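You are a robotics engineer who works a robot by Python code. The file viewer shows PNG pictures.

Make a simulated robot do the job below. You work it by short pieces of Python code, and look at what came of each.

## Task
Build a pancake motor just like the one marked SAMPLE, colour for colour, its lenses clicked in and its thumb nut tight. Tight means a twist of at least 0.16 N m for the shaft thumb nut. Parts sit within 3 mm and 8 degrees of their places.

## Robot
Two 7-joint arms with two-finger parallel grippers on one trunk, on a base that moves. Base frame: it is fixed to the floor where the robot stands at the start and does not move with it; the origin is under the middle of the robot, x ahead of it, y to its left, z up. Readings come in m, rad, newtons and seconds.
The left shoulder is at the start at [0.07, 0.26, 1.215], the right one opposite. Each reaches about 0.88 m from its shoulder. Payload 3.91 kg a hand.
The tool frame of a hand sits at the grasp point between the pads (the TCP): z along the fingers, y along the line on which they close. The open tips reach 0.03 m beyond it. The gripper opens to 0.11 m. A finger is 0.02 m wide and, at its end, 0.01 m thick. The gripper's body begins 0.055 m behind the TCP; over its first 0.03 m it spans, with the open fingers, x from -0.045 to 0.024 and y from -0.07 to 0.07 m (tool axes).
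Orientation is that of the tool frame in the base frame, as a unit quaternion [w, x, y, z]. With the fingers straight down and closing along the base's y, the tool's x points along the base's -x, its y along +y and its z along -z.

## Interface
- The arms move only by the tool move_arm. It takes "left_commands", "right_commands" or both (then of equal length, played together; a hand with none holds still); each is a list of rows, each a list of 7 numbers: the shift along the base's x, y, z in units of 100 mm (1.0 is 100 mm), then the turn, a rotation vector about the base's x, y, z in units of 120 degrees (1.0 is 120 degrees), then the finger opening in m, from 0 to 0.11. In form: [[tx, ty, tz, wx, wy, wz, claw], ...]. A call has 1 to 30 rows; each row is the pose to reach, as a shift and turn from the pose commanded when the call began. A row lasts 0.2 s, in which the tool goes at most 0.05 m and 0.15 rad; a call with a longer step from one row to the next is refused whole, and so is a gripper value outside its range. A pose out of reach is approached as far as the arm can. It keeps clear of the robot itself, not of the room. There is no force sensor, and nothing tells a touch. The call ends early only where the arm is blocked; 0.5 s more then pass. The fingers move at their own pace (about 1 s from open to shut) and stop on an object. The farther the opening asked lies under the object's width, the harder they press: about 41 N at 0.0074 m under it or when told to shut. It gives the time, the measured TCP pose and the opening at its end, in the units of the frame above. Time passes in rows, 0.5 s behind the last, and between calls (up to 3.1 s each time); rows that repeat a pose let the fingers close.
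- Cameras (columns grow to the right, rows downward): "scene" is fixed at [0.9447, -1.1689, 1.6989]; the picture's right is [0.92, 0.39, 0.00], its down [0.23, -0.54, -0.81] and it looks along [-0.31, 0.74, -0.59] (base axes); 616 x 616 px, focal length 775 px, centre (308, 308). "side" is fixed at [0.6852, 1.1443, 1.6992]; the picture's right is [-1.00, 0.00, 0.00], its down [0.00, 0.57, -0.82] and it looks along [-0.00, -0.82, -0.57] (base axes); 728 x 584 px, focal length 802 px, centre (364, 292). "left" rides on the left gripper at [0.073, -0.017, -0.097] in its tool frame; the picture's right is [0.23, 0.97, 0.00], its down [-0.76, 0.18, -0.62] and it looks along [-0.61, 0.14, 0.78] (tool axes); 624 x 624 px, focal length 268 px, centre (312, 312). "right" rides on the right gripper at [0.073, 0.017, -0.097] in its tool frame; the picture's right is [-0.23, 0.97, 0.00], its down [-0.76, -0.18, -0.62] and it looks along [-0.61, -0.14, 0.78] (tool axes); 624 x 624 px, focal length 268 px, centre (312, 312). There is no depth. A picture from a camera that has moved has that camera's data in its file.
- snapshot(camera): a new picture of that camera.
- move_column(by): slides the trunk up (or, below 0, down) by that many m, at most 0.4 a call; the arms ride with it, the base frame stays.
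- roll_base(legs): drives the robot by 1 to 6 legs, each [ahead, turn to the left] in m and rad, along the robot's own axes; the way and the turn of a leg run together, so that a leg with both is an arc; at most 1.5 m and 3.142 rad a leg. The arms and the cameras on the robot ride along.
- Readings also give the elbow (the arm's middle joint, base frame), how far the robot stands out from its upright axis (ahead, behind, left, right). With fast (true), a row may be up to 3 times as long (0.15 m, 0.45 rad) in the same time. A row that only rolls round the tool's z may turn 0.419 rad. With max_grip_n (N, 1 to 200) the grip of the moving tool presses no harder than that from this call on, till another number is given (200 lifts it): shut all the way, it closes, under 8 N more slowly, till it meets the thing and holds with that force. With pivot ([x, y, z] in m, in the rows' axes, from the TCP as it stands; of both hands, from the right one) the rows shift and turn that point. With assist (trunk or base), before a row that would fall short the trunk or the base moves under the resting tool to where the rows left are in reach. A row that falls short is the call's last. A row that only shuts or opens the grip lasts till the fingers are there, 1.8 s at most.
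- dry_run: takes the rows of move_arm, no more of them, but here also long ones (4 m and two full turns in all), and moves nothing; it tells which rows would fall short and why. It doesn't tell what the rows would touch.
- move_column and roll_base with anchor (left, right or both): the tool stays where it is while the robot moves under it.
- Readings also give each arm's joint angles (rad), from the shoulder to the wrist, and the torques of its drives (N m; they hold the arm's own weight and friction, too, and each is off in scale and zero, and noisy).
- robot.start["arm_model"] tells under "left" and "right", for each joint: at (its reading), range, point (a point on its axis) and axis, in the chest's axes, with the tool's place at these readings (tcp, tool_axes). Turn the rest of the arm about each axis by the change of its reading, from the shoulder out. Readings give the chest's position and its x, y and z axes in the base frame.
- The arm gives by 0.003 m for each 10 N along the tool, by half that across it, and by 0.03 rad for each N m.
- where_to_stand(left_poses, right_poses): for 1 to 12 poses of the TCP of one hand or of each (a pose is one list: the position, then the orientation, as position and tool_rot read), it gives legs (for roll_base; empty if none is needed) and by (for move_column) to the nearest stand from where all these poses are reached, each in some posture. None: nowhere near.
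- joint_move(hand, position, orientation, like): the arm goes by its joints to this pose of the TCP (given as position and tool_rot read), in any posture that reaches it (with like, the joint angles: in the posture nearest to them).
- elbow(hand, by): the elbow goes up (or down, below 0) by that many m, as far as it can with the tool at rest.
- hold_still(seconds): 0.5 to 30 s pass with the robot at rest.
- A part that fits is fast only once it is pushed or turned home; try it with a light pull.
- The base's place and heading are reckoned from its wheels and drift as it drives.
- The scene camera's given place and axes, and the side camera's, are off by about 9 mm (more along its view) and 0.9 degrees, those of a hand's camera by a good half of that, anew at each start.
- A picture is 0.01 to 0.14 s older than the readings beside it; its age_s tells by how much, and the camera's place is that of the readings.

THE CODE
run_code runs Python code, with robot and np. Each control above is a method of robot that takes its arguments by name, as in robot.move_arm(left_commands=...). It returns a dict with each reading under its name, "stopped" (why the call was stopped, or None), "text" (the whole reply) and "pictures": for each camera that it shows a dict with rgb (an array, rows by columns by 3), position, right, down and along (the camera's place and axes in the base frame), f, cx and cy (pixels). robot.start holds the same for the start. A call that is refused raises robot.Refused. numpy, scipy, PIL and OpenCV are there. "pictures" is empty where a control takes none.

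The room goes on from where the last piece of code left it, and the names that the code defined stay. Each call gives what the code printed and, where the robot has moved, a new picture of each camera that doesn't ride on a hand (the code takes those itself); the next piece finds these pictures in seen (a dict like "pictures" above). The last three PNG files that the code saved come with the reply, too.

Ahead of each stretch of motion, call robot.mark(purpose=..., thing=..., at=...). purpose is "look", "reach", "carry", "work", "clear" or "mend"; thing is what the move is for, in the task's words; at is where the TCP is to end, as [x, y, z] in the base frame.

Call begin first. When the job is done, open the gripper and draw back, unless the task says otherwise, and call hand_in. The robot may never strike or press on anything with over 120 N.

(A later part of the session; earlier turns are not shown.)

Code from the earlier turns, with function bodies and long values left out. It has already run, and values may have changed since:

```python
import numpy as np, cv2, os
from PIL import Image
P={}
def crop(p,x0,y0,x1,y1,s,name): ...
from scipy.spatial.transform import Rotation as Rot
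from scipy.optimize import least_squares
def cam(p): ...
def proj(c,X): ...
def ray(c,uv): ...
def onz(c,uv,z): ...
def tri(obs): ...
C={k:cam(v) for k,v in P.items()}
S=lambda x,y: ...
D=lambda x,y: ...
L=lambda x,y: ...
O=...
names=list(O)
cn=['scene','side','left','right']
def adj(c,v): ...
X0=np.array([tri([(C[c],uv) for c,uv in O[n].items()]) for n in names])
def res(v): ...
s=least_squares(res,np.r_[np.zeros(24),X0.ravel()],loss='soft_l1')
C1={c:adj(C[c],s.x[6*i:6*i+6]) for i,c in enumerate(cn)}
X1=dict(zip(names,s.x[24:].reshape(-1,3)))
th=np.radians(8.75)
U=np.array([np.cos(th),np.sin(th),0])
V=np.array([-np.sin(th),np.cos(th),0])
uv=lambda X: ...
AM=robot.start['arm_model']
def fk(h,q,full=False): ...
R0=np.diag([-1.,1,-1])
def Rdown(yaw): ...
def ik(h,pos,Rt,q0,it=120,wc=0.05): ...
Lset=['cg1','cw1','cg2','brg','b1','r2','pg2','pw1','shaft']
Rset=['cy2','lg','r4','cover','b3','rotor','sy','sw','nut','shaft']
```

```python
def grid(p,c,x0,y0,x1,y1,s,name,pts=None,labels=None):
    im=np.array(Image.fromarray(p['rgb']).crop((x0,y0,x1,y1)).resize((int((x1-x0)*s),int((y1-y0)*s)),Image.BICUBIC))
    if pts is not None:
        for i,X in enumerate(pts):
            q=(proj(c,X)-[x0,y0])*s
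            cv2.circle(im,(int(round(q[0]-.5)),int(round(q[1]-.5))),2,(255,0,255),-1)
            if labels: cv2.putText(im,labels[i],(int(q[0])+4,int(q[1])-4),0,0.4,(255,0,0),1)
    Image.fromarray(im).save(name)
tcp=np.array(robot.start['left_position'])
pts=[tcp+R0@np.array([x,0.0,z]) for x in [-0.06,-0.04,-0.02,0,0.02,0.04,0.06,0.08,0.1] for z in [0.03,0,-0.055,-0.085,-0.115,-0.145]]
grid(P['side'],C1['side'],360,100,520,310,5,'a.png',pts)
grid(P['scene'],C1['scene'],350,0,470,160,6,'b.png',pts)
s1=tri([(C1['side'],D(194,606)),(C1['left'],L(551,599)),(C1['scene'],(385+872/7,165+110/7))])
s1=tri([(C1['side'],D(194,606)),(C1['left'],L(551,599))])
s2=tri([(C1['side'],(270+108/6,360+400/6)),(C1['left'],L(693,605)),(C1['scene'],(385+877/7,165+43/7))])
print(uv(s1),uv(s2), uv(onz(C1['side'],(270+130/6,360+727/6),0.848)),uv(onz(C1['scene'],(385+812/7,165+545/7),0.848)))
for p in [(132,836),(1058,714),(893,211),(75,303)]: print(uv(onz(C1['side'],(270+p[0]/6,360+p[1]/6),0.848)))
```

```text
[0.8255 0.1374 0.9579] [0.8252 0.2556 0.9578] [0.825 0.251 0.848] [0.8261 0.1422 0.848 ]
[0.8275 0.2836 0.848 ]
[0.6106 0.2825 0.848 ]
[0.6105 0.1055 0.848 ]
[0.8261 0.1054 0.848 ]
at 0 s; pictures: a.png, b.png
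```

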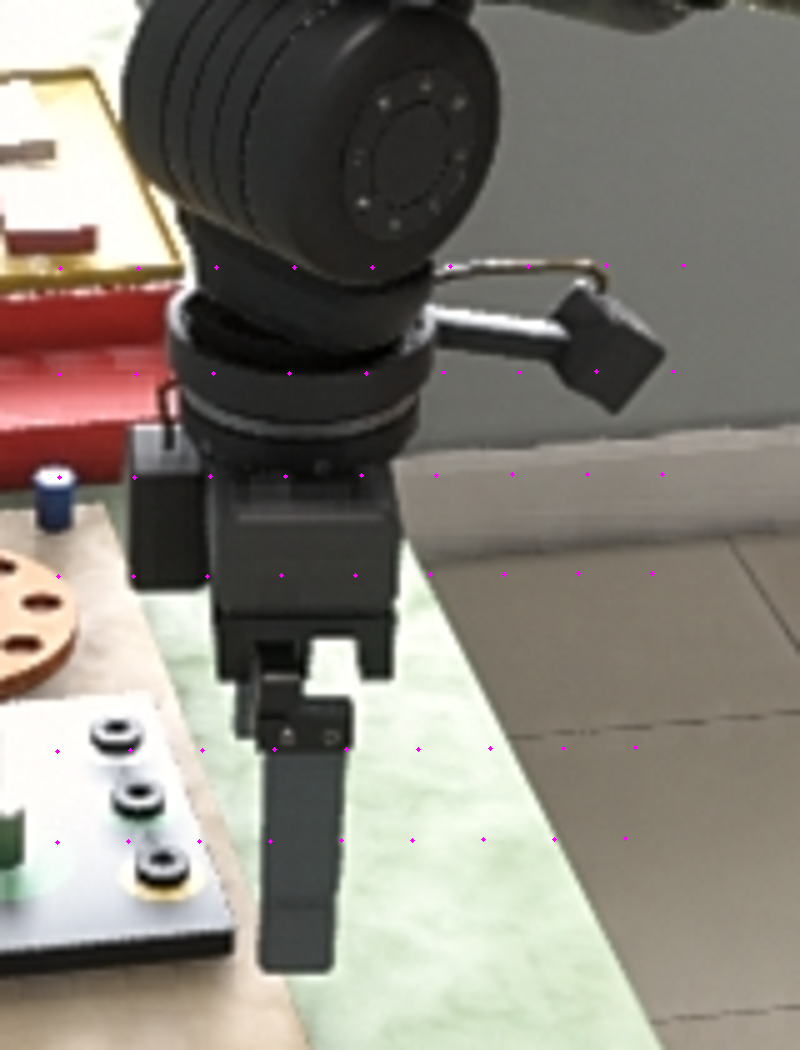

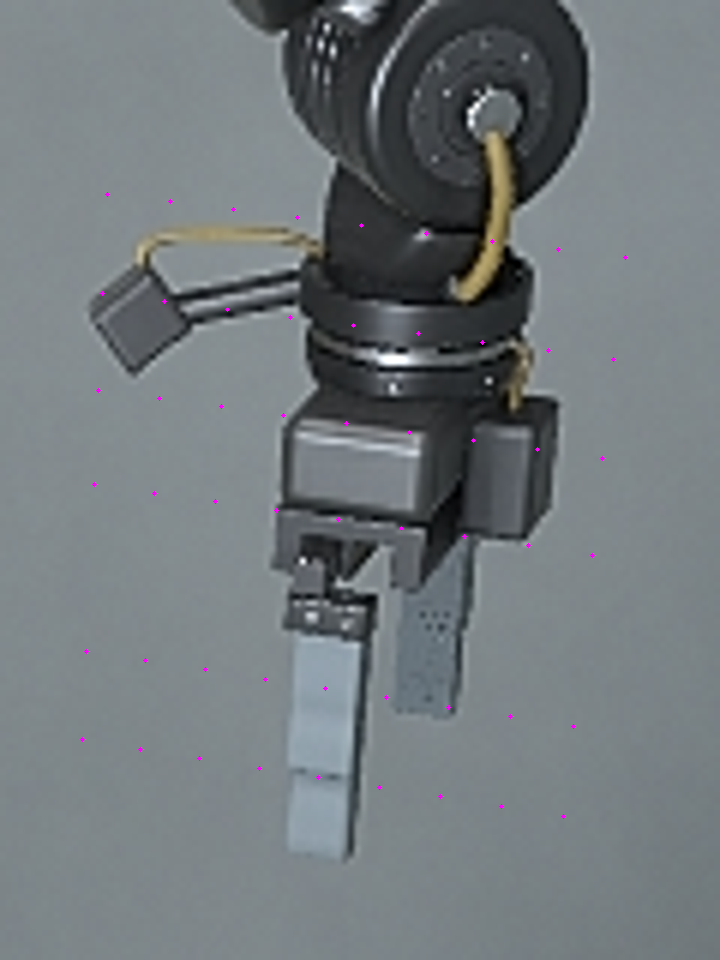

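```python
qn=[1.6,0.4,-2.0,1.3,-1.2,0.2,1.8]
def Rpose(yaw,tilt=0.):  # tilt: top of the hand leans away from the camera side
    return Rot.from_euler('z',yaw).as_matrix()@Rot.from_euler('y',tilt).as_matrix()@R0
d=np.radians
Lj=[('cg1',-45,0),('cw1',-45,0),('cg2',-45,0),('brg',0,6),('b2',0,10),('b1',-45,0),('r2',-45,0),('pg2',-45,0),('pw1',-45,0),('py2',-45,0),('shaft',-45,0)]
Rj=[('cy2',45,0),('lg',60,0),('r4',45,0),('cover',45,0),('b3',45,0),('rotor',45,0),('sy',60,0),('sw',60,0),('shaft',45,0)]
for (u0,v0,cz) in [(0.22,-0.24,1.215),(0.22,-0.24,1.28)]:
  print(u0,v0,cz)
  for h,ss in [('left',Lj),('right',Rj)]:
    for n,yw,tl in ss:
        p=uv(X1[n]); out=[]
        for z in [0.868,1.02]:
            q,e,mg=ik(h,np.array([p[0]-u0,p[1]-v0,z-cz]),Rpose(d(yw),d(tl)),qn,60)
            out.append((np.round(q,2),round(e,4),round(mg,2)))
        print(h,n,*out[0],*out[1])
print(fk('right',qn)[0],fk('left',qn)[0])
```

```text
0.22 -0.24 1.215
left cg1 [ 1.59  1.38 -1.9   1.8  -1.27 -0.07  1.2 ] 0.0 0.2 [ 2.57  1.3  -2.57  1.9  -1.47  0.21  1.27] 0.0104 0.0
left cw1 [ 1.69  0.8  -2.11  2.23 -1.16 -0.2   2.15] 0.0 0.29 [ 2.18  0.8  -2.15  2.37 -1.19  0.21  2.27] 0.0 0.14
left cg2 [ 1.63  0.42 -2.07  1.22 -1.14  0.21  1.62] 0.0 0.33 [ 1.99  0.4  -2.23  1.35 -1.18  0.48  1.7 ] 0.0 0.29
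left brg [ 1.56  0.39 -2.54  0.52 -1.07  0.83  1.87] 0.0 0.03 [ 1.83  0.37 -2.57  0.56 -1.35  0.97  1.68] 0.0563 0.0
left b2 [ 1.57  0.32 -2.57  0.54 -1.12  0.88  1.92] 0.0039 0.0 [ 1.84  0.29 -2.57  0.61 -1.38  1.03  1.74] 0.0776 0.0
left b1 [ 1.69  0.61 -2.14  2.31 -1.13 -0.25  2.4 ] 0.0 0.2 [ 2.17  0.63 -2.11  2.46 -1.11  0.18  2.52] 0.0 0.06
left r2 [ 1.62  0.47 -2.08  1.1  -1.15  0.25  1.45] 0.0 0.32 [ 1.98  0.45 -2.27  1.23 -1.2   0.51  1.53] 0.0 0.26
left pg2 [ 1.6  -0.28 -2.    1.1  -1.19  0.22  2.2 ] 0.0 0.12 [ 1.97 -0.27 -2.02  1.26 -1.15  0.54  2.34] 0.0 0.14
left pw1 [ 1.62 -0.24 -1.95  1.55 -1.18  0.06  2.57] 0.0 0.16 [ 2.01 -0.21 -1.88  1.68 -1.12  0.39  2.7 ] 0.0 0.19
left py2 [ 1.65 -0.03 -2.    1.61 -1.14  0.06  2.42] 0.0 0.33 [ 2.02 -0.01 -1.97  1.74 -1.11  0.38  2.53] 0.0 0.36
left shaft [ 1.63 -0.17 -1.98  1.45 -1.16  0.1   2.41] 0.0 0.23 [ 2.   -0.15 -1.94  1.58 -1.12  0.42  2.53] 0.0 0.25
right cy2 [ 1.58 -0.32 -2.2   0.69 -1.14  0.48  1.9 ] 0.0 0.08 [ 1.92 -0.29 -2.24  0.91 -1.13  0.73  2.03] 0.0 0.11
right lg [ 1.58 -0.21 -2.16  0.75 -1.15  0.43  1.57] 0.0 0.2 [ 1.93 -0.18 -2.24  0.96 -1.13  0.7   1.71] 0.0 0.22
right r4 [ 1.6   0.1  -2.1   0.92 -1.16  0.33  1.66] 0.0 0.31 [ 1.93  0.1  -2.24  1.08 -1.17  0.61  1.77] 0.0 0.3
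right cover [ 1.65  0.47 -2.06  1.42 -1.13  0.14  1.74] 0.0 0.34 [ 2.02  0.45 -2.2   1.54 -1.17  0.42  1.83] 0.0 0.3
right b3 [ 1.69  0.85 -2.14  2.36 -1.16 -0.28  2.22] 0.0 0.16 [ 2.23  0.85 -2.18  2.51 -1.19  0.18  2.35] 0.0 0.0
right rotor [ 1.69  0.54 -2.09  2.11 -1.12 -0.14  2.3 ] 0.0 0.34 [ 2.11  0.56 -2.08  2.25 -1.13  0.23  2.41] 0.0 0.27
right sy [ 1.67 -0.1  -2.    1.96 -1.13 -0.08  2.55] 0.0 0.3 [ 2.07 -0.05 -1.86  2.09 -1.05  0.28  2.66] 0.0 0.34
right sw [ 1.69  0.14 -2.08  2.18 -1.09 -0.18  2.49] 0.0 0.33 [ 2.1   0.2  -1.95  2.32 -1.03  0.21  2.6 ] 0.0 0.19
right shaft [ 1.66  0.07 -2.02  1.71 -1.12  0.03  2.41] 0.0 0.34 [ 2.03  0.09 -1.99  1.83 -1.1   0.35  2.51] 0.0 0.37
0.22 -0.24 1.28
left cg1 [ 1.3   1.32 -1.78  1.7  -1.11 -0.12  1.14] 0.0 0.36 [ 2.06  1.39 -2.14  1.88 -1.47  0.06  1.25] 0.0004 0.0
left cw1 [ 1.46  0.8  -2.03  2.1  -1.13 -0.33  2.03] 0.0 0.34 [ 1.98  0.8  -2.15  2.34 -1.18  0.01  2.25] 0.0 0.17
left cg2 [ 1.47  0.39 -1.99  1.08 -1.12  0.13  1.52] 0.0 0.35 [ 1.84  0.42 -2.16  1.33 -1.16  0.35  1.69] 0.0 0.31
left brg [ 1.4   0.33 -2.57  0.35 -0.86  0.96  2.01] 0.0603 0.0 [ 1.75  0.42 -2.56  0.64 -1.21  0.84  1.82] 0.0 0.0
left b2 [ 1.41  0.26 -2.57  0.4  -0.92  0.99  2.06] 0.0803 0.0 [ 1.74  0.34 -2.57  0.65 -1.27  0.89  1.85] 0.0051 0.0
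left b1 [ 1.48  0.62 -2.09  2.17 -1.13 -0.38  2.27] 0.0 0.34 [ 1.97  0.61 -2.14  2.43 -1.11 -0.02  2.5 ] 0.0 0.09
left r2 [ 1.46  0.44 -1.99  0.94 -1.12  0.18  1.35] 0.0 0.34 [ 1.83  0.48 -2.19  1.21 -1.18  0.39  1.52] 0.0 0.29
left pg2 [ 1.42 -0.31 -1.96  0.91 -1.21  0.09  2.05] 0.0 0.09 [ 1.82 -0.27 -2.01  1.23 -1.17  0.39  2.31] 0.0 0.13
left pw1 [ 1.44 -0.24 -1.95  1.41 -1.2  -0.07  2.45] 0.0 0.16 [ 1.85 -0.23 -1.91  1.65 -1.14  0.24  2.67] 0.0 0.18
left py2 [ 1.48 -0.03 -1.99  1.48 -1.15 -0.06  2.31] 0.0 0.32 [ 1.86 -0.02 -1.99  1.71 -1.12  0.23  2.51] 0.0 0.35
left shaft [ 1.45 -0.18 -1.96  1.31 -1.18 -0.02  2.29] 0.0 0.22 [ 1.85 -0.16 -1.96  1.56 -1.14  0.28  2.51] 0.0 0.24
right cy2 [ 1.44 -0.4  -2.42  0.53 -0.98  0.58  1.95] 0.0 0.01 [ 1.78 -0.29 -2.19  0.86 -1.15  0.59  1.99] 0.0 0.12
right lg [ 1.44 -0.28 -2.29  0.56 -1.05  0.48  1.54] 0.0 0.12 [ 1.78 -0.18 -2.19  0.92 -1.15  0.56  1.68] 0.0 0.23
right r4 [ 1.44  0.05 -2.05  0.71 -1.14  0.27  1.53] 0.0 0.32 [ 1.79  0.12 -2.18  1.05 -1.16  0.47  1.75] 0.0 0.31
right cover [ 1.48  0.45 -1.99  1.29 -1.11  0.05  1.65] 0.0 0.35 [ 1.87  0.47 -2.14  1.51 -1.15  0.29  1.81] 0.0 0.31
right b3 [ 1.44  0.85 -2.05  2.22 -1.14 -0.41  2.08] 0.0 0.3 [ 2.01  0.84 -2.19  2.48 -1.17 -0.04  2.32] 0.0 0.03
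right rotor [ 1.49  0.54 -2.05  1.99 -1.12 -0.26  2.19] 0.0 0.35 [ 1.94  0.55 -2.1   2.22 -1.12  0.06  2.39] 0.0 0.29
right sy [ 1.48 -0.09 -2.03  1.84 -1.15 -0.2   2.43] 0.0 0.31 [ 1.9  -0.08 -1.93  2.07 -1.08  0.12  2.64] 0.0 0.32
right sw [ 1.5   0.15 -2.09  2.05 -1.12 -0.3   2.37] 0.0 0.35 [ 1.93  0.16 -2.02  2.29 -1.05  0.03  2.58] 0.0 0.22
right shaft [ 1.49  0.06 -2.    1.58 -1.13 -0.09  2.3 ] 0.0 0.33 [ 1.88  0.08 -2.01  1.81 -1.11  0.2   2.49] 0.0 0.36
[ 0.5872 -0.2413 -0.3534] [ 0.5872  0.2416 -0.3534]
at 0 s; pictures: none, as the robot has not moved
```

```python
def sim(legs,s):
    x,y,h=s
    for a,t in legs:
        for i in range(200):
            h+=t/400;x+=a/200*np.cos(h);y+=a/200*np.sin(h);h+=t/400
    return np.array([x,y,h])
s0=robot.start['robot x, y, heading']; goal=np.r_[(0.25*U-0.21*V)[:2],th]
mk=lambda v:[[0.06,-v[0]],[v[1],0.],[0.07,v[0]+th-s0[2]]]
v=least_squares(lambda v:(sim(mk(v),s0)-goal)[:2],[0.6,0.2]).x
legs=[[float(a),float(b)] for a,b in mk(v)]; print(legs,goal)
def W(u,v,z): return u*U+v*V+np.array([0,0,z])
robot.mark(purpose='reach',thing='coils of the pancake motor',at=W(0.853,-0.008,1.12).tolist())
r=robot.roll_base(legs=legs); print(r['text'])
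last=r
```

```text
[[0.06, -0.6971067774272126], [0.2052068030080425, 0.0], [0.07, 0.8508230869767165]] [ 0.279  -0.1695  0.1527]
t: 6.1
left_position: [0.8418, 0.1292, 1.1192]
left_tool_rot: [0.0, -0.079, 0.997, 0.0]
left_finger_gap: 0.1098
left_joint angles: [2.072, 0.283, -1.991, 1.279, -1.463, 0.534, 2.494]
left_joint torques: [19.76, -2.24, 6.03, -7.11, 0.02, 0.05, -0.14]
left_elbow: [0.6205, 0.2317, 1.3828]
right_position: [0.7032, -0.6492, 1.1565]
right_tool_rot: [0.0, -0.079, 0.997, 0.0]
right_finger_gap: 0.11
right_joint angles: [0.014, 2.251, -0.024, 1.993, -1.244, 0.609, 2.082]
right_joint torques: [8.47, 17.11, 5.66, -2.98, 0.02, 0.05, 0.0]
right_elbow: [0.4603, -0.6976, 1.4522]
trunk travel left (down, up): [-0.725, 0.215]
robot x, y, heading: [0.275, -0.167, 0.153]
stands out: [0.658, 0.284, 0.421, 0.634]
chest position: [0.2769, -0.1647, 1.2154]
chest axes: [[0.9876, 0.1571, -0.0006], [-0.1571, 0.9876, -0.0003], [0.0006, 0.0004, 1.0]]
at 6 s; pictures: scene, side
```

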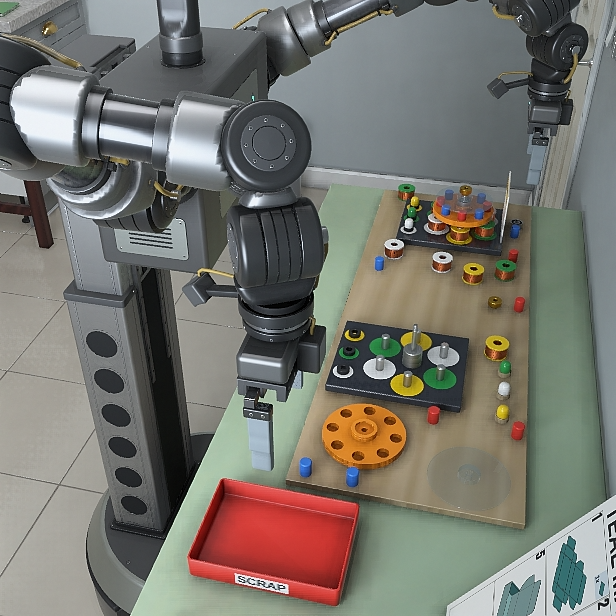

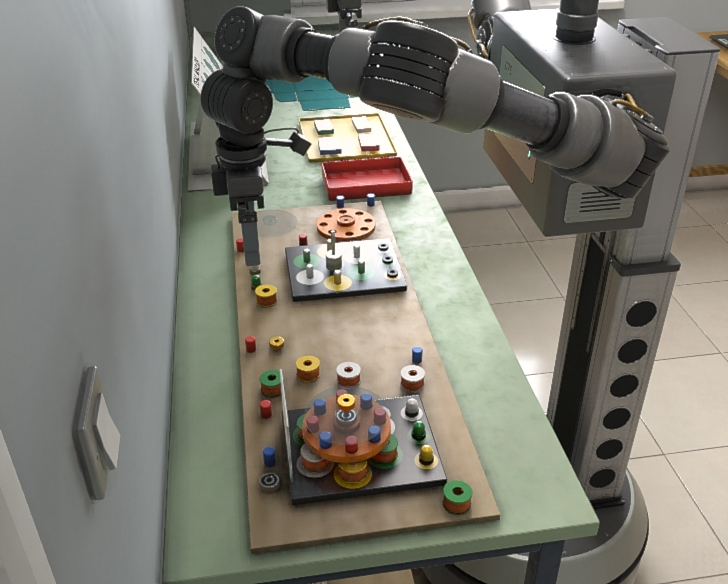

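```python
SH=[]
def q2R(q): return Rot.from_quat([q[1],q[2],q[3],q[0]]).as_matrix()
def snap(h,tag=''):
    r=robot.snapshot(camera=h); p=r['pictures'][h]
    s=dict(h=h,rgb=p['rgb'],c0=cam(p),tag=tag,i=len(SH),r=r)
    if h in('left','right'):
        s.update(p=np.array(r[h+'_position']),R=q2R(r[h+'_tool_rot']),gap=r[h+'_finger_gap'],q=np.array(r[h+'_joint angles']))
    SH.append(s); return s
a=snap('left','stand'); b=snap('right','stand')
for s in (a,b):
    print(s['R'].T@(s['c0']['o']-s['p']), s['R'].T@s['c0']['R'], s['p'], s['r'][s['h']+'_tool_rot'])
crop(a,0,0,624,400,2,'a.png');crop(b,0,0,624,400,2,'b.png')
```

```text
Traceback (most recent call last):
  File "code9", line 10, in <module>
    a=snap('left','stand'); b=snap('right','stand')
  File "code9", line 8, in snap
    s.update(p=np.array(r[h+'_position']),R=q2R(r[h+'_tool_rot']),gap=r[h+'_finger_gap'],q=np.array(r[h+'_joint angles']))
                        ~^^^^^^^^^^^^^^^
KeyError: 'left_position'
at 6 s; pictures: none, as the robot has not moved
```

```python
r=robot.snapshot(camera='left'); print(r.keys(), r['text'])
for h in ['left','right']:
    for rd,p in [(robot.start,P[h]),(last,robot.snapshot(camera=h)['pictures'][h])]:
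        c=cam(p); R=q2R(rd[h+'_tool_rot']); print(h,R.T@(c['o']-np.array(rd[h+'_position'])), Rot.from_matrix(R.T@c['R']).as_rotvec(), rd[h+'_tool_rot'])
```

```text
dict_keys(['stopped', 'text', 'taken', 'pictures']) taken
left [ 0.0719 -0.0155 -0.0957] [-0.5684 -0.4525  1.2839] [-0.001, 0.001, 1.0, 0.0]
left [ 0.0717 -0.0163 -0.0968] [-0.5672 -0.4492  1.2878] [0.0, -0.079, 0.997, 0.0]
right [ 0.073   0.0162 -0.0977] [-0.4773 -0.6044  1.7249] [0.0, -0.001, 1.0, 0.0]
right [ 0.0725  0.0173 -0.0962] [-0.4769 -0.6032  1.7247] [0.0, -0.079, 0.997, 0.0]
at 6 s; pictures: none, as the robot has not moved
```

```python
def nominal(h):
    sg=1 if h=='left' else -1; az=np.radians(13.15)*sg; tl=np.radians(38.57)
    right=np.array([np.sin(az),np.cos(az),0]); al=np.array([-np.sin(tl)*np.cos(az),np.sin(tl)*np.sin(az),np.cos(tl)])
    return np.array([0.0726,-0.0169*sg,-0.097]),np.array([right,np.cross(al,right),al]).T
NOM={h:nominal(h) for h in('left','right')}
def mkshot(h,p,rd,tag=''):
    s=dict(h=h,rgb=p['rgb'],c0=cam(p),tag=tag,i=len(SH))
    if h in NOM:
        p1=np.array(rd[h+'_position']);R1=q2R(rd[h+'_tool_rot'])
        R2=s['c0']['R']@NOM[h][1].T; p2=s['c0']['o']-R2@NOM[h][0]
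        s.update(p1=p1,R1=R1,p2=p2,R2=R2,p=(p1+p2)/2,R=Rot.from_matrix([R1,R2]).mean().as_matrix(),gap=rd[h+'_finger_gap'],q=np.array(rd[h+'_joint angles']))
    SH.append(s); return s
def snap(h,tag=''): return mkshot(h,robot.snapshot(camera=h)['pictures'][h],last,tag)
SH=[]
mkshot('left',P['left'],robot.start,'start'); mkshot('right',P['right'],robot.start,'start')
a=snap('left','stand'); b=snap('right','stand')
for s in SH: print(s['p1']-s['p2'],Rot.from_matrix(s['R1']@s['R2'].T).as_rotvec())
crop(a,0,0,624,400,2,'a.png');crop(b,0,0,624,400,2,'b.png')
```

```text
[-0.0009 -0.0014  0.0012] [ 0.0015  0.0024 -0.0023]
[ 0.0004  0.0009 -0.0007] [ 0.001  -0.0001  0.0015]
[-0.0007 -0.0007  0.0003] [-0.0002 -0.0013  0.0003]
[ 0.     -0.0003  0.0009] [ 0.0007 -0.001   0.0011]
at 6 s; pictures: a.png, b.png
```

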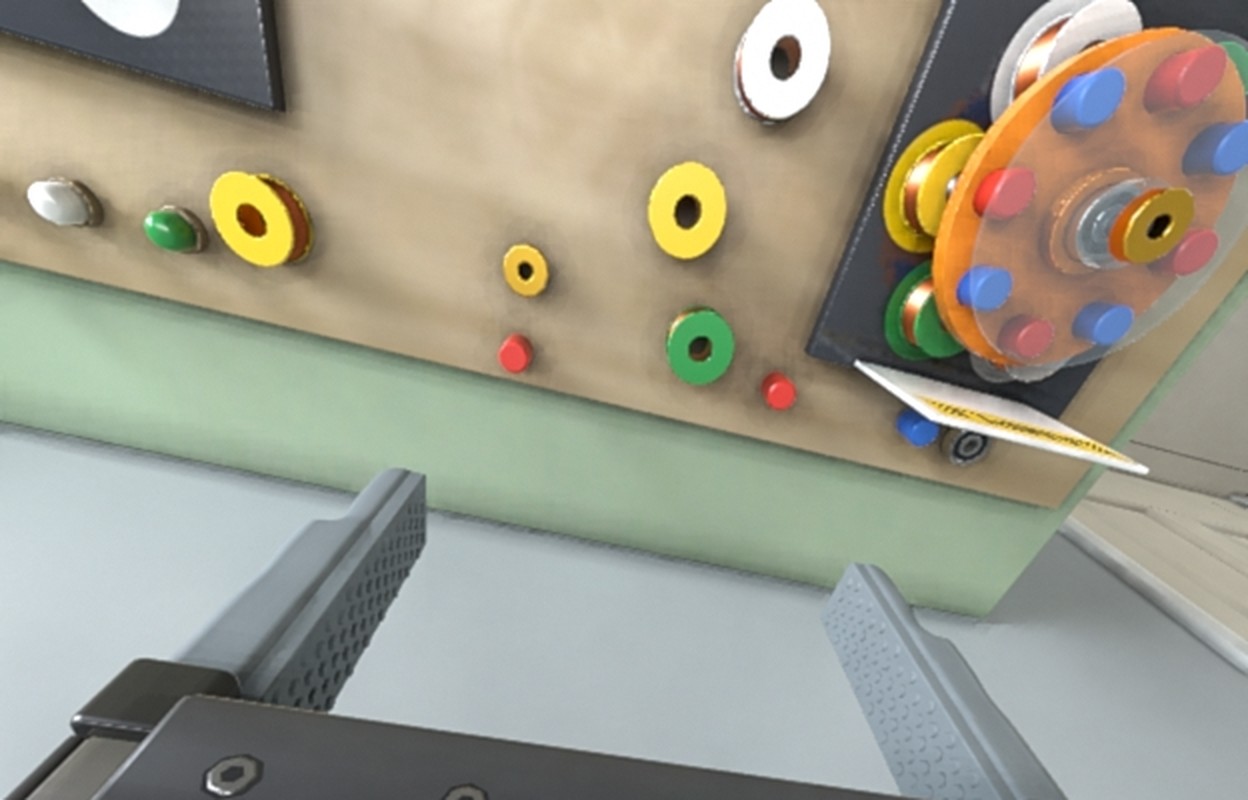

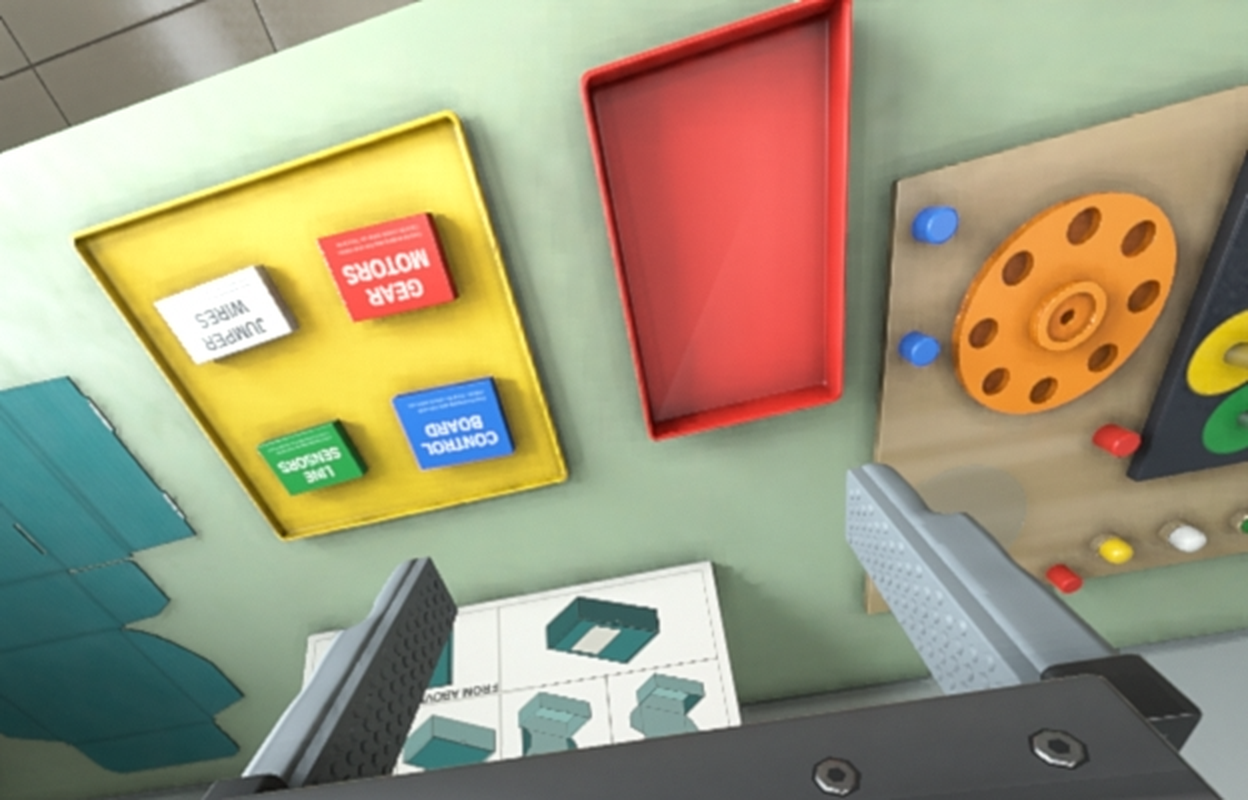

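```python
HE={h:np.zeros(6) for h in NOM}
def toolcam(h,v=None):
    v=HE[h] if v is None else v
    return dict(o=NOM[h][0]+v[:3],R=Rot.from_rotvec(v[3:]).as_matrix()@NOM[h][1],f=267.6,cx=312.,cy=312.)
def zoom(s,x0,y0,x1,y1,k):
    return np.array(Image.fromarray(s['rgb']).crop((x0,y0,x1,y1)).resize((int((x1-x0)*k),int((y1-y0)*k)),Image.BICUBIC))
tiles=[]
for s,boxes in [(SH[2],[(170,225),(400,270)]),(SH[3],[(185,270),(410,222)])]:
    c=toolcam(s['h']); row=[]
    print(s['h'],[proj(c,np.array([x,y*s['gap']/2,0.03])) for y in(-1,1) for x in (0.01,-0.01)])
    for x0,y0 in boxes: row.append(zoom(s,x0,y0,x0+60,y0+60,10))
    tiles.append(np.hstack(row))
Image.fromarray(np.vstack(tiles)).save('a.png')
```

```text
left [array([208.0416, 234.3441]), array([208.3521, 269.1761]), array([413.0195, 277.9806]), array([397.7075, 306.0949])]
right [array([210.8136, 278.0162]), array([226.1369, 306.1253]), array([416.1671, 234.2997]), array([415.839 , 269.1388])]
at 6 s; pictures: a.png
```

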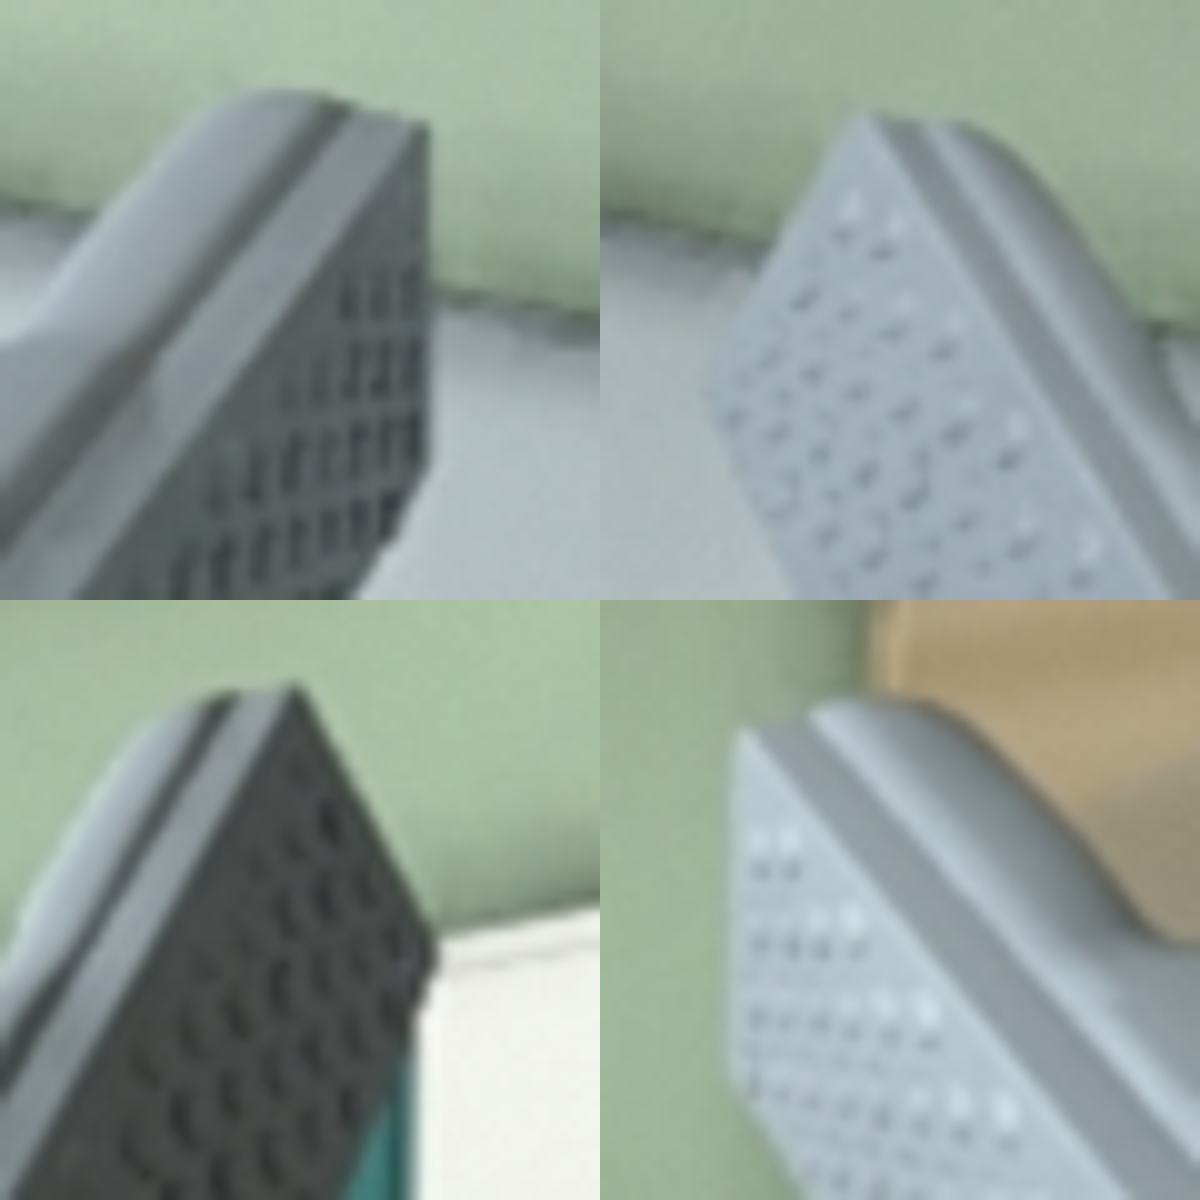

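```python
mkshot('scene',P['scene'],None,'fixed'); mkshot('side',P['side'],None,'fixed')   # SH[4], SH[5]
PO=[] # (shot, name, uv)
idx={'left':0,'right':1,'scene':4,'side':5}
for n in O:
    for c,p in O[n].items():
        if c=='right' and n in('rotor','b3','b4'): continue
        PO.append((idx[c],n,np.array(p)))
H=lambda x,y:np.array([x/2,y/2])
for n,p in dict(cw2=(785,58),cy1=(687,211),cg2=(700,348),cy2=(252,219),nut=(525,270),r1=(514,355),r2=(781,393),brg=(968,446),snut=(1159,227),plB=(274,108)).items(): PO.append((2,n,H(*p)))
for n,p in dict(b3=(937,223),b4=(922,349),r3=(1124,441),r4=(1070,581),rotor=(1066,317),boardA=(896,181),boardB=(868,613),plC=(1137,480)).items(): PO.append((3,n,H(*p)))
FO=[(2,1,-1,(213.0,237.2)),(2,-1,-1,(213.2,271.6)),(2,1,1,(426.5,280.9)),(2,-1,1,(410.0,307.8)),
    (3,1,-1,(214.8,277.9)),(3,-1,-1,(229.0,305.2)),(3,1,1,(423.8,234.6)),(3,-1,1,(423.0,269.5))]
def shotcam(s,dv=None,he=None,odo=None):
    if s['h'] in NOM:
        t=toolcam(s['h'],he); dv=s.get('dv',np.zeros(6)) if dv is None else dv
        R=Rot.from_rotvec(dv[3:]).as_matrix()@s['R']; c=dict(t,o=s['p']+dv[:3]+R@t['o'],R=R@t['R'])
    else:
        dv=s.get('dv',np.zeros(6)) if dv is None else dv
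        c=adj(s['c0'],dv)
    if s['tag'] in('start','fixed'):
        od=ODO if odo is None else odo
        Rz=Rot.from_euler('z',od[2]).as_matrix(); pv=np.array([0.28,-0.17,0])
        c=dict(c,o=Rz@(c['o']-pv)+pv+np.r_[od[:2],0],R=Rz@c['R'])
    return c
ODO=np.zeros(3); FP=np.array([0.01,0.,0.03])
def res(v):
    he={'left':v[:6],'right':v[6:12]}; od=v[12:15]; fp=v[15:18]; dv=v[18:54].reshape(6,6); X=dict(zip(names,v[54:].reshape(-1,3)))
    cs=[shotcam(SH[i],dv[i],he.get(SH[i]['h']),od) for i in range(6)]
    r=[(proj(cs[i],X[n])-p)/0.5 for i,n,p in PO]
    for i,sx,sy,p in FO:
        s=SH[i]; r.append((proj(toolcam(s['h'],he[s['h']]),[sx*fp[0],sy*(s['gap']/2+fp[1]),fp[2]])-p)/0.3)
    sg=np.r_[[.003]*3,[.005]*3]
    r+=[v[:6]/sg,v[6:12]/sg,od/[.01,.01,.02],(fp-[.01,0,.03])/[.001,.001,.001],(dv[:4]/np.r_[[.0004]*3,[.001]*3]).ravel(),(dv[4:]/np.r_[[.006]*3,[.01]*3]).ravel()]
    return np.concatenate(r)
s=least_squares(res,np.r_[np.zeros(15),FP,np.zeros(36),np.array([X1[n] for n in names]).ravel()],loss='soft_l1',x_scale=0.001)
v=s.x; HE={'left':v[:6],'right':v[6:12]}; ODO=v[12:15]; FP=v[15:18]
for i in range(6): SH[i]['dv']=v[18+6*i:24+6*i]
X2=dict(zip(names,v[54:].reshape(-1,3)))
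print(HE,ODO,FP,v[18:54].reshape(6,6),s.cost)
for n in names: print(n,uv(X2[n]),[(i,np.round(proj(shotcam(SH[i]),X2[n])-p,1).tolist()) for i,m,p in PO if m==n and i<4])
print(s.fun[2*len(PO):2*len(PO)+16]*0.3)
```

```text
{'left': array([-0.0017, -0.0041,  0.0037, -0.0007,  0.0007,  0.0076]), 'right': array([ 0.0009, -0.0017, -0.0002,  0.0079, -0.0017, -0.0012])} [-0.0005  0.002   0.004 ] [0.0097 0.001  0.0298] [[-0.0001  0.0001 -0.      0.0005  0.0002 -0.0002]
 [ 0.0001 -0.0001  0.     -0.0002 -0.0002 -0.0002]
 [-0.     -0.0002 -0.     -0.0005 -0.0001  0.0002]
 [ 0.      0.0002  0.      0.0004  0.0001 -0.0001]
 [ 0.0021 -0.0108 -0.0026 -0.0007 -0.0042 -0.0089]
 [-0.0009  0.006   0.0066  0.0032 -0.0043 -0.0088]] 37.984509810507696
cg1 [0.6035 0.3186 0.8563] [(0, [0.0, 0.2])]
cw1 [0.6135 0.0651 0.8559] [(0, [-0.0, -0.1])]
cw2 [0.7151 0.0396 0.8561] [(0, [0.1, -0.1]), (2, [-0.1, -0.0])]
cy1 [0.7789 0.0123 0.856 ] [(0, [-0.3, -0.1]), (2, [0.1, 0.1])]
cg2 [0.84   0.0394 0.8558] [(0, [-0.4, -0.2]), (2, [0.1, 0.2])]
cy2 [ 0.8343 -0.2127  0.8549] [(0, [1.3, 1.7]), (2, [-0.3, -0.1])]
nut [ 0.8256 -0.0696  0.8445] [(2, [-0.0, -0.0])]
snut [0.7401 0.1978 0.9345] [(0, [0.5, -0.0]), (2, [-0.4, -0.2])]
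b1 [0.5932 0.0074 0.8535] [(0, [-0.0, -0.2])]
r1 [ 0.8696 -0.0698  0.8535] [(0, [-0.3, -0.1]), (2, [0.2, 0.1])]
r2 [0.8533 0.0978 0.8548] [(0, [-0.5, 0.3]), (2, [0.1, 0.2])]
b2 [0.8548 0.1988 0.855 ] []
brg [0.8585 0.243  0.8428] [(2, [0.2, -0.4])]
shaft [ 0.6965 -0.2883  0.9249] []
rotor [ 0.6479 -0.4655  0.8475] [(3, [-0.3, -0.5])]
b3 [ 0.5771 -0.5561  0.8526] [(3, [0.6, 0.5])]
b4 [ 0.6466 -0.5573  0.8527] [(3, [0.3, 0.1])]
r3 [ 0.7458 -0.4028  0.8522] [(3, [0.1, 0.2])]
r4 [ 0.8751 -0.4056  0.8521] [(3, [0.3, 0.3])]
cover [ 0.81   -0.5083  0.8388] []
lg [ 0.851  -0.2639  0.8549] []
lw [ 0.8509 -0.3175  0.8546] []
ly [ 0.8509 -0.3723  0.854 ] []
sy [ 0.5887 -0.2391  0.853 ] [(1, [-0.1, -0.0])]
sg [ 0.5885 -0.2886  0.8527] [(1, [0.1, 0.0])]
sw [ 0.5889 -0.3389  0.8522] []
pg1 [ 0.6466 -0.2611  0.8713] []
pw1 [ 0.6466 -0.317   0.869 ] []
py1 [ 0.6964 -0.3473  0.8703] []
pg2 [ 0.7468 -0.3163  0.8701] []
pw2 [ 0.747  -0.2589  0.8704] []
py2 [ 0.6974 -0.232   0.8703] []
boardA [ 0.5526 -0.5725  0.8262] [(1, [-0.3, 0.3]), (3, [-0.1, -0.1])]
boardB [ 0.8925 -0.5716  0.8275] [(3, [-0.3, -0.6])]
boardC [0.8893 0.3483 0.8291] []
boardD [0.5505 0.3468 0.8293] [(0, [0.0, 0.1])]
plA [ 0.5688 -0.1979  0.8431] [(0, [0.0, -0.2])]
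plB [ 0.7863 -0.1989  0.8443] [(0, [0.4, -0.1]), (2, [-0.1, -0.0])]
plC [ 0.786  -0.3766  0.8447] [(3, [-0.3, -0.2])]
plD [ 0.5671 -0.3766  0.8437] []
[ 0.0413 -0.1137  0.0111  0.0371 -0.3114 -0.1606  0.1943  0.7684 -0.1664  0.1395  0.1735  0.0452  0.0908  0.086  -0.1289 -0.9163]
at 6 s; pictures: none, as the robot has not moved
```

```python
def RP(yaw,tilt=0.): return Rpose(th+np.radians(yaw),np.radians(tilt))
cmd={}
for h,i in(('left',2),('right',3)):
    cmd[h]=dict(p=SH[i]['p'].copy(),R=Rdown(0.1578),g=0.11)
    print(Rot.from_matrix(SH[i]['R']@cmd[h]['R'].T).as_rotvec())
def plan(h,wps,blend=0.03,vmax=0.046,v0=0.02,v1=0.012,acc=0.018):
    # wps: (p,R or None,g or None); gap g is asked from the start of that leg
    p0,Rc,g=cmd[h]['p'],cmd[h]['R'],cmd[h]['g']; K=0.046/0.14
    N=[np.zeros(6)];G=[]
    for p,R,gg in wps:
        w=N[-1][3:] if R is None else Rot.from_matrix(R@Rc.T).as_rotvec()*K
        N.append(np.r_[np.asarray(p)-p0,w]); g=g if gg is None else gg; G.append(g)
    ln=lambda a:max(np.linalg.norm(a[:3]),np.linalg.norm(a[3:]))
    pts=[N[0]];gs=[G[0]]
    def line(b,g):
        a=pts[-1]
        for t in np.linspace(0,1,30)[1:]: pts.append(a+(b-a)*t);gs.append(g)
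    for i in range(1,len(N)):
        if i==len(N)-1: line(N[i],G[i-1]);break
        l0,l1=ln(N[i]-N[i-1]),ln(N[i+1]-N[i]); bl=blend[i-1] if np.ndim(blend) else blend
        b0=min(bl,l0*(0.9 if i==1 else .5));b1=min(bl,l1*(0.9 if i==len(N)-2 else .5))
        A=N[i]+(N[i-1]-N[i])*b0/max(l0,1e-9);B=N[i]+(N[i+1]-N[i])*b1/max(l1,1e-9)
        line(A,G[i-1])
        for t in np.linspace(0,1,30)[1:]: pts.append((1-t)**2*A+2*t*(1-t)*N[i]+t*t*B);gs.append(G[i-1] if t<.5 else G[i])
    pts=np.array(pts); s=np.r_[0,np.cumsum([ln(x)+1e-12 for x in np.diff(pts,axis=0)])]; Lt=s[-1]
    n=1
    while True:
        st=np.array([min(vmax,v0+acc*k,v1+acc*(n-1-k)) for k in range(n)])
        if st.sum()>=Lt: break
        n+=1
    ss=np.cumsum(st)/st.sum()*Lt; rows=[]
    for x in ss:
        y=np.array([np.interp(x,s,pts[:,j]) for j in range(6)])
        rows.append([*(y[:3]*10),*(y[3:]/K/np.radians(120)),gs[min(np.searchsorted(s,x),len(gs)-1)]])
    return [[float(a) for a in r] for r in rows]
def send(h,rows,**kw):
    global last
    r=robot.move_arm(**{h+'_commands':rows},**kw); last=r; e=np.array(rows[-1])
    cmd[h]=dict(p=cmd[h]['p']+e[:3]/10,R=Rot.from_rotvec(e[3:6]*np.radians(120)).as_matrix()@cmd[h]['R'],g=e[6])
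    dp=np.array(r[h+'_position'])-cmd[h]['p']; dw=Rot.from_matrix(q2R(r[h+'_tool_rot'])@cmd[h]['R'].T).as_rotvec()
    print(h,len(rows),'rows t',r['t'],'uv',uv(cmd[h]['p']),'err mm',np.round(uv(dp)*1e3,1),'mrad',np.round(uv(dw)*1e3),'gap',r[h+'_finger_gap'],'q',np.round(r[h+'_joint angles'],2),'cz',r['chest position'][2])
    if r['stopped'] or np.linalg.norm(dp)>0.012: print(r['text']); raise RuntimeError('stopped: %s'%r['stopped'])
    return r
def go(h,wps,grip=None,**kw):
    return send(h,plan(h,wps,**kw),**({} if grip is None else dict(max_grip_n=grip)))
def grip(h,g,n=None): return send(h,[[0,0,0,0,0,0,g]],**({} if n is None else dict(max_grip_n=n)))
def dry(h,wps,**kw):
    r=robot.dry_run(**{h+'_commands':plan(h,wps,**kw)}); print(r['text']); return r
at=lambda X,z:np.array([X[0],X[1],z])
w=[(at(X2['cg2'],0.94),RP(-45),0.056)]
dry('left',w+[(at(X2['cg2'],0.864),None,None)])
robot.mark(purpose='reach',thing='green coil',at=at(X2['cg2'],0.865).tolist())
r=go('left',w); print(r['pictures'].keys())
a=snap('left','pre cg2'); crop(a,0,0,624,400,2,'a.png')
```

```text
[0.0001 0.0006 0.0002]
[-0.0004  0.0005 -0.0002]
every row is in reach
left 8 rows t 8.1 uv [0.84   0.0394 0.94  ] err mm [-1.9 -0.8 -0.8] mrad [ 1.  2. -2.] gap 0.0558 q [ 1.86  0.39 -2.19  1.48 -1.09  0.3   1.86] cz 1.2134
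dict_keys([])
at 8 s; pictures: scene, side, a.png
```

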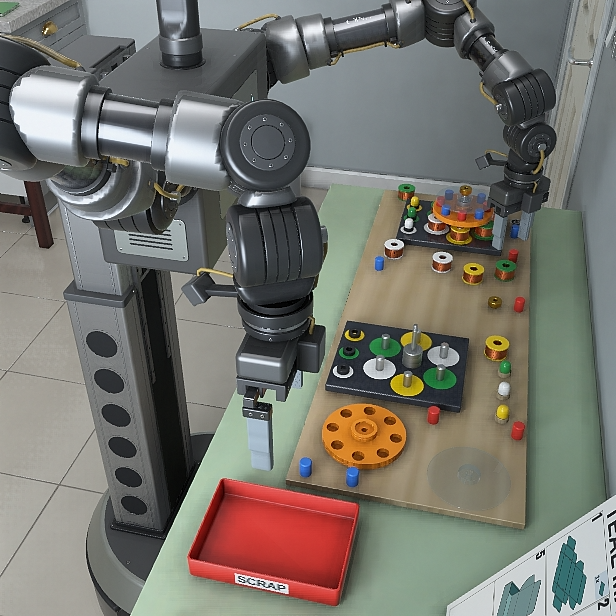

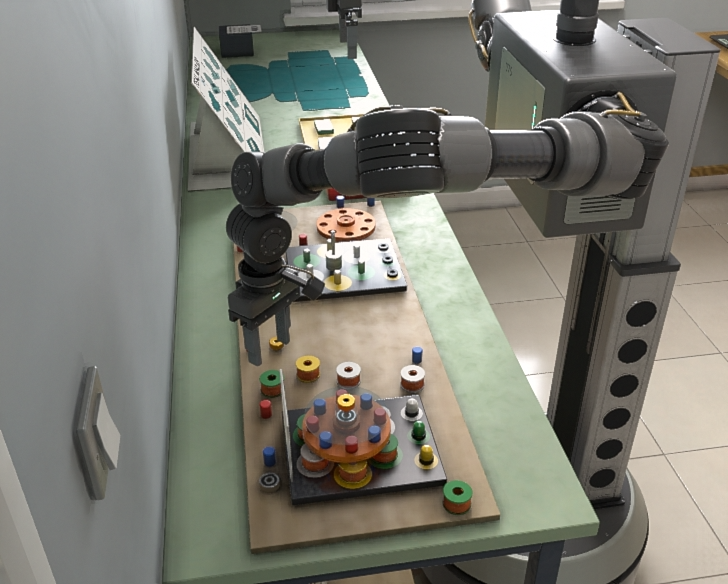

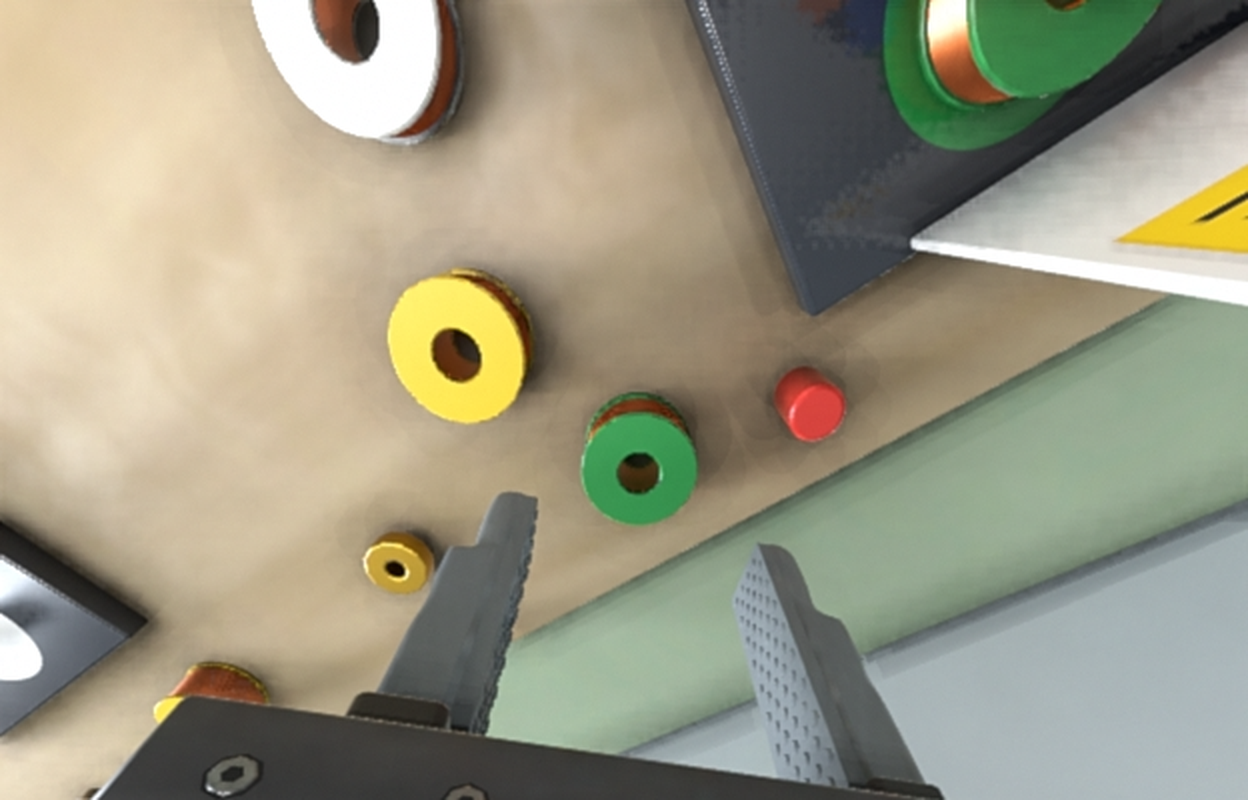

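```python
from scipy.ndimage import map_coordinates, gaussian_filter1d
def circ(X,r,a,Rm=None):
    d=np.stack([np.cos(a),np.sin(a),0*a],-1)*r
    return np.asarray(X)+(d if Rm is None else d@Rm.T)
def edges(s,c,X,r,k=3.,n=60,arc=None,thr=5.,Rm=None,inside=0):
    a=np.linspace(0,2*np.pi,n,endpoint=False) if arc is None else np.linspace(arc[0],arc[1],n)
    p=proj(c,circ(X,r,a,Rm)); t=proj(c,circ(X,r,a+1e-3,Rm))-p; t/=np.linalg.norm(t,axis=1)[:,None]
    nn=np.stack([t[:,1],-t[:,0]],1); nn*=np.sign(((p-proj(c,X))*nn).sum(1))[:,None]
    ds=np.arange(-k-1.5,k+1.51,0.125); im=s['rgb'].astype(float); Hh,Ww=im.shape[:2]
    pr=0
    for o in(-.5,0,.5):
        Q=p[:,None]+nn[:,None]*ds[None,:,None]+t[:,None]*o
        pr=pr+np.stack([map_coordinates(im[...,j],[Q[...,1]-.5,Q[...,0]-.5],order=1,mode='nearest') for j in range(3)],-1)/3
    g=np.linalg.norm(gaussian_filter1d(pr,3.,axis=1,order=1),axis=2)*8
    out=[]
    for i in range(len(a)):
        if not(3<p[i,0]<Ww-3 and 3<p[i,1]<Hh-3): continue
        gi=g[i]; pk=[j for j in range(12,len(ds)-12) if gi[j]>=gi[j-1] and gi[j]>gi[j+1] and gi[j]>thr]
        if not pk: continue
        mx=max(gi[j] for j in pk); pk=[j for j in pk if gi[j]>0.35*mx]
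        j=pk[0] if inside==1 else pk[-1] if inside==-1 else max(pk,key=lambda j:gi[j]*np.exp(-(ds[j]/k)**2))
        lo,hi=j-6,j+7; w=np.clip(gi[lo:hi]-0.6*gi[j],0,None)
        out.append(p[i]+nn[i]*(w@ds[lo:hi]/w.sum()))
    return np.array(out).reshape(-1,2)
def cres(c,X,r,E,Rm=None):
    d=np.c_[(E[:,0]-c['cx'])/c['f'],(E[:,1]-c['cy'])/c['f'],np.ones(len(E))]@c['R'].T; o=c['o']-X
    if Rm is not None: d=d@Rm;o=o@Rm
    Q=o+d*(-o[2]/d[:,2])[:,None]; a=np.arctan2(Q[:,1],Q[:,0])
    p=proj(c,circ(X,r,a,Rm)); t=proj(c,circ(X,r,a+1e-3,Rm))-p; t/=np.linalg.norm(t,axis=1)[:,None]
    return (E-p)[:,0]*t[:,1]-(E-p)[:,1]*t[:,0]
def fitc(s,c,X,r,ks=(5,2.5,1.5),free_r=True,**kw):
    X=np.array(X,float)
    for k in ks:
        E=edges(s,c,X,r,k,**kw)
        if len(E)<8: return None
        f=least_squares(lambda v:cres(c,np.r_[v[:2],X[2]],v[2] if free_r else r,E,kw.get('Rm')),np.r_[X[:2],r] if free_r else X[:2],loss='cauchy',f_scale=0.35*k/1.5,x_scale=1e-3)
        X[:2]=f.x[:2]; r=f.x[2] if free_r else r
    ok=np.abs(f.fun)<0.6
    return dict(X=X,r=r,E=E[ok],n=int(ok.sum()),rms=float(np.sqrt((f.fun[ok]**2).mean())) if ok.any() else 9)
def show(s,c,cs,box=(0,0,624,400),k=2,name='a.png',pts=(),save=True):
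    im=zoom(s,*box,k).copy(); a=np.linspace(0,2*np.pi,49)[:-1]
    def dot(q,col):
        q=(q-box[:2])*k
        if np.all(np.abs(q)<5000): cv2.circle(im,(int(q[0]*8-4),int(q[1]*8-4)),7,col,-1,cv2.LINE_AA,3)
    for e in cs:
        for q in proj(c,circ(e[0],e[1],a,e[2] if len(e)>2 else None)): dot(q,(255,0,255))
    for q in pts: dot(np.array(q),(0,255,255))
    if save: Image.fromarray(im).save(name)
    return im
cs=[]
for i in(0,2,6):
    s=SH[i];c=shotcam(s)
    for n,rr in [('cg2',.019),('cg2',.007),('cy1',.019),('cy1',.007),('cw2',.019),('cw2',.007),('cw1',.019),('cy2',.019),('r2',.0075),('nut',.012),('nut',.004)]:
        f=fitc(s,c,X2[n],rr)
        if f: print(i,n,uv(f['X']),round(f['r']*1e3,2),f['n'],round(f['rms'],2),np.round(uv(f['X']-X2[n])*1e3,1))
        if f and i==6: cs.append((f['X'],f['r']))
show(s,c,cs,(150,100,450,320),4)
Image.fromarray(np.hstack([zoom(s,235,235,295,315,10),zoom(s,355,255,415,335,10)])).save('b.png')
```

```text
0 cg2 [0.8418 0.041  0.8558] 19.56 57 0.2 [1.8 1.5 0. ]
0 cg2 [0.8423 0.0403 0.8558] 6.35 60 0.17 [2.3 0.9 0. ]
0 cy1 [0.7808 0.0134 0.856 ] 20.33 58 0.16 [1.8 1.1 0. ]
0 cy1 [0.781  0.0132 0.856 ] 6.58 60 0.13 [2.  0.9 0. ]
0 cw2 [0.7165 0.0405 0.8561] 20.48 60 0.2 [1.5 0.9 0. ]
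0 cw2 [0.7168 0.0404 0.8561] 6.73 60 0.08 [1.7 0.8 0. ]
0 cw1 [0.6148 0.0662 0.8559] 20.26 59 0.15 [1.3 1.1 0. ]
0 cy2 [ 0.8368 -0.2121  0.8549] 20.08 33 0.21 [2.5 0.6 0. ]
0 r2 [0.8554 0.0995 0.8548] 8.57 58 0.27 [2.1 1.7 0. ]
0 nut [ 0.8203 -0.0719  0.8445] 10.73 38 0.27 [-5.2 -2.3  0. ]
0 nut [ 0.8267 -0.0696  0.8445] 4.25 48 0.27 [1.1 0.1 0. ]
2 cg2 [0.8406 0.0397 0.8558] 19.94 52 0.27 [0.5 0.3 0. ]
2 cg2 [0.8405 0.0396 0.8558] 7.08 60 0.14 [0.4 0.2 0. ]
2 cy1 [0.7794 0.0126 0.856 ] 20.12 58 0.24 [0.5 0.3 0. ]
2 cy1 [0.7794 0.0127 0.856 ] 7.1 60 0.14 [0.4 0.4 0. ]
2 cw2 [0.7152 0.0398 0.8561] 20.17 46 0.16 [0.1 0.2 0. ]
2 cw2 [0.7151 0.04   0.8561] 7.16 60 0.11 [-0.   0.4  0. ]
2 cy2 [ 0.8352 -0.2125  0.8549] 20.2 59 0.2 [1.  0.2 0. ]
2 r2 [0.8539 0.0984 0.8548] 8.72 59 0.26 [0.6 0.6 0. ]
2 nut [ 0.8258 -0.0692  0.8445] 12.23 57 0.25 [0.3 0.4 0. ]
2 nut [ 0.826  -0.0693  0.8445] 4.2 60 0.15 [0.4 0.3 0. ]
6 cg2 [0.8391 0.0398 0.8558] 20.01 44 0.27 [-0.9  0.3  0. ]
6 cg2 [0.8394 0.0391 0.8558] 7.4 60 0.17 [-0.6 -0.4  0. ]
6 cy1 [0.7782 0.0124 0.856 ] 19.99 50 0.25 [-0.7  0.2  0. ]
6 cy1 [0.7782 0.0122 0.856 ] 7.43 60 0.16 [-0.7 -0.1  0. ]
6 cw2 [0.7142 0.0401 0.8561] 20.27 28 0.25 [-0.9  0.4  0. ]
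6 cw2 [0.714  0.0397 0.8561] 7.39 32 0.21 [-1.1  0.1  0. ]
6 cy2 [ 0.838  -0.2131  0.8549] 23.9 20 0.3 [ 3.7 -0.4  0. ]
6 r2 [0.8537 0.0977 0.8548] 8.42 50 0.27 [ 0.3 -0.2  0. ]
6 nut [ 0.8255 -0.0692  0.8445] 12.35 49 0.31 [-0.1  0.4  0. ]
6 nut [ 0.8248 -0.07    0.8445] 3.88 60 0.09 [-0.7 -0.4  0. ]
at 8 s; pictures: a.png, b.png
```

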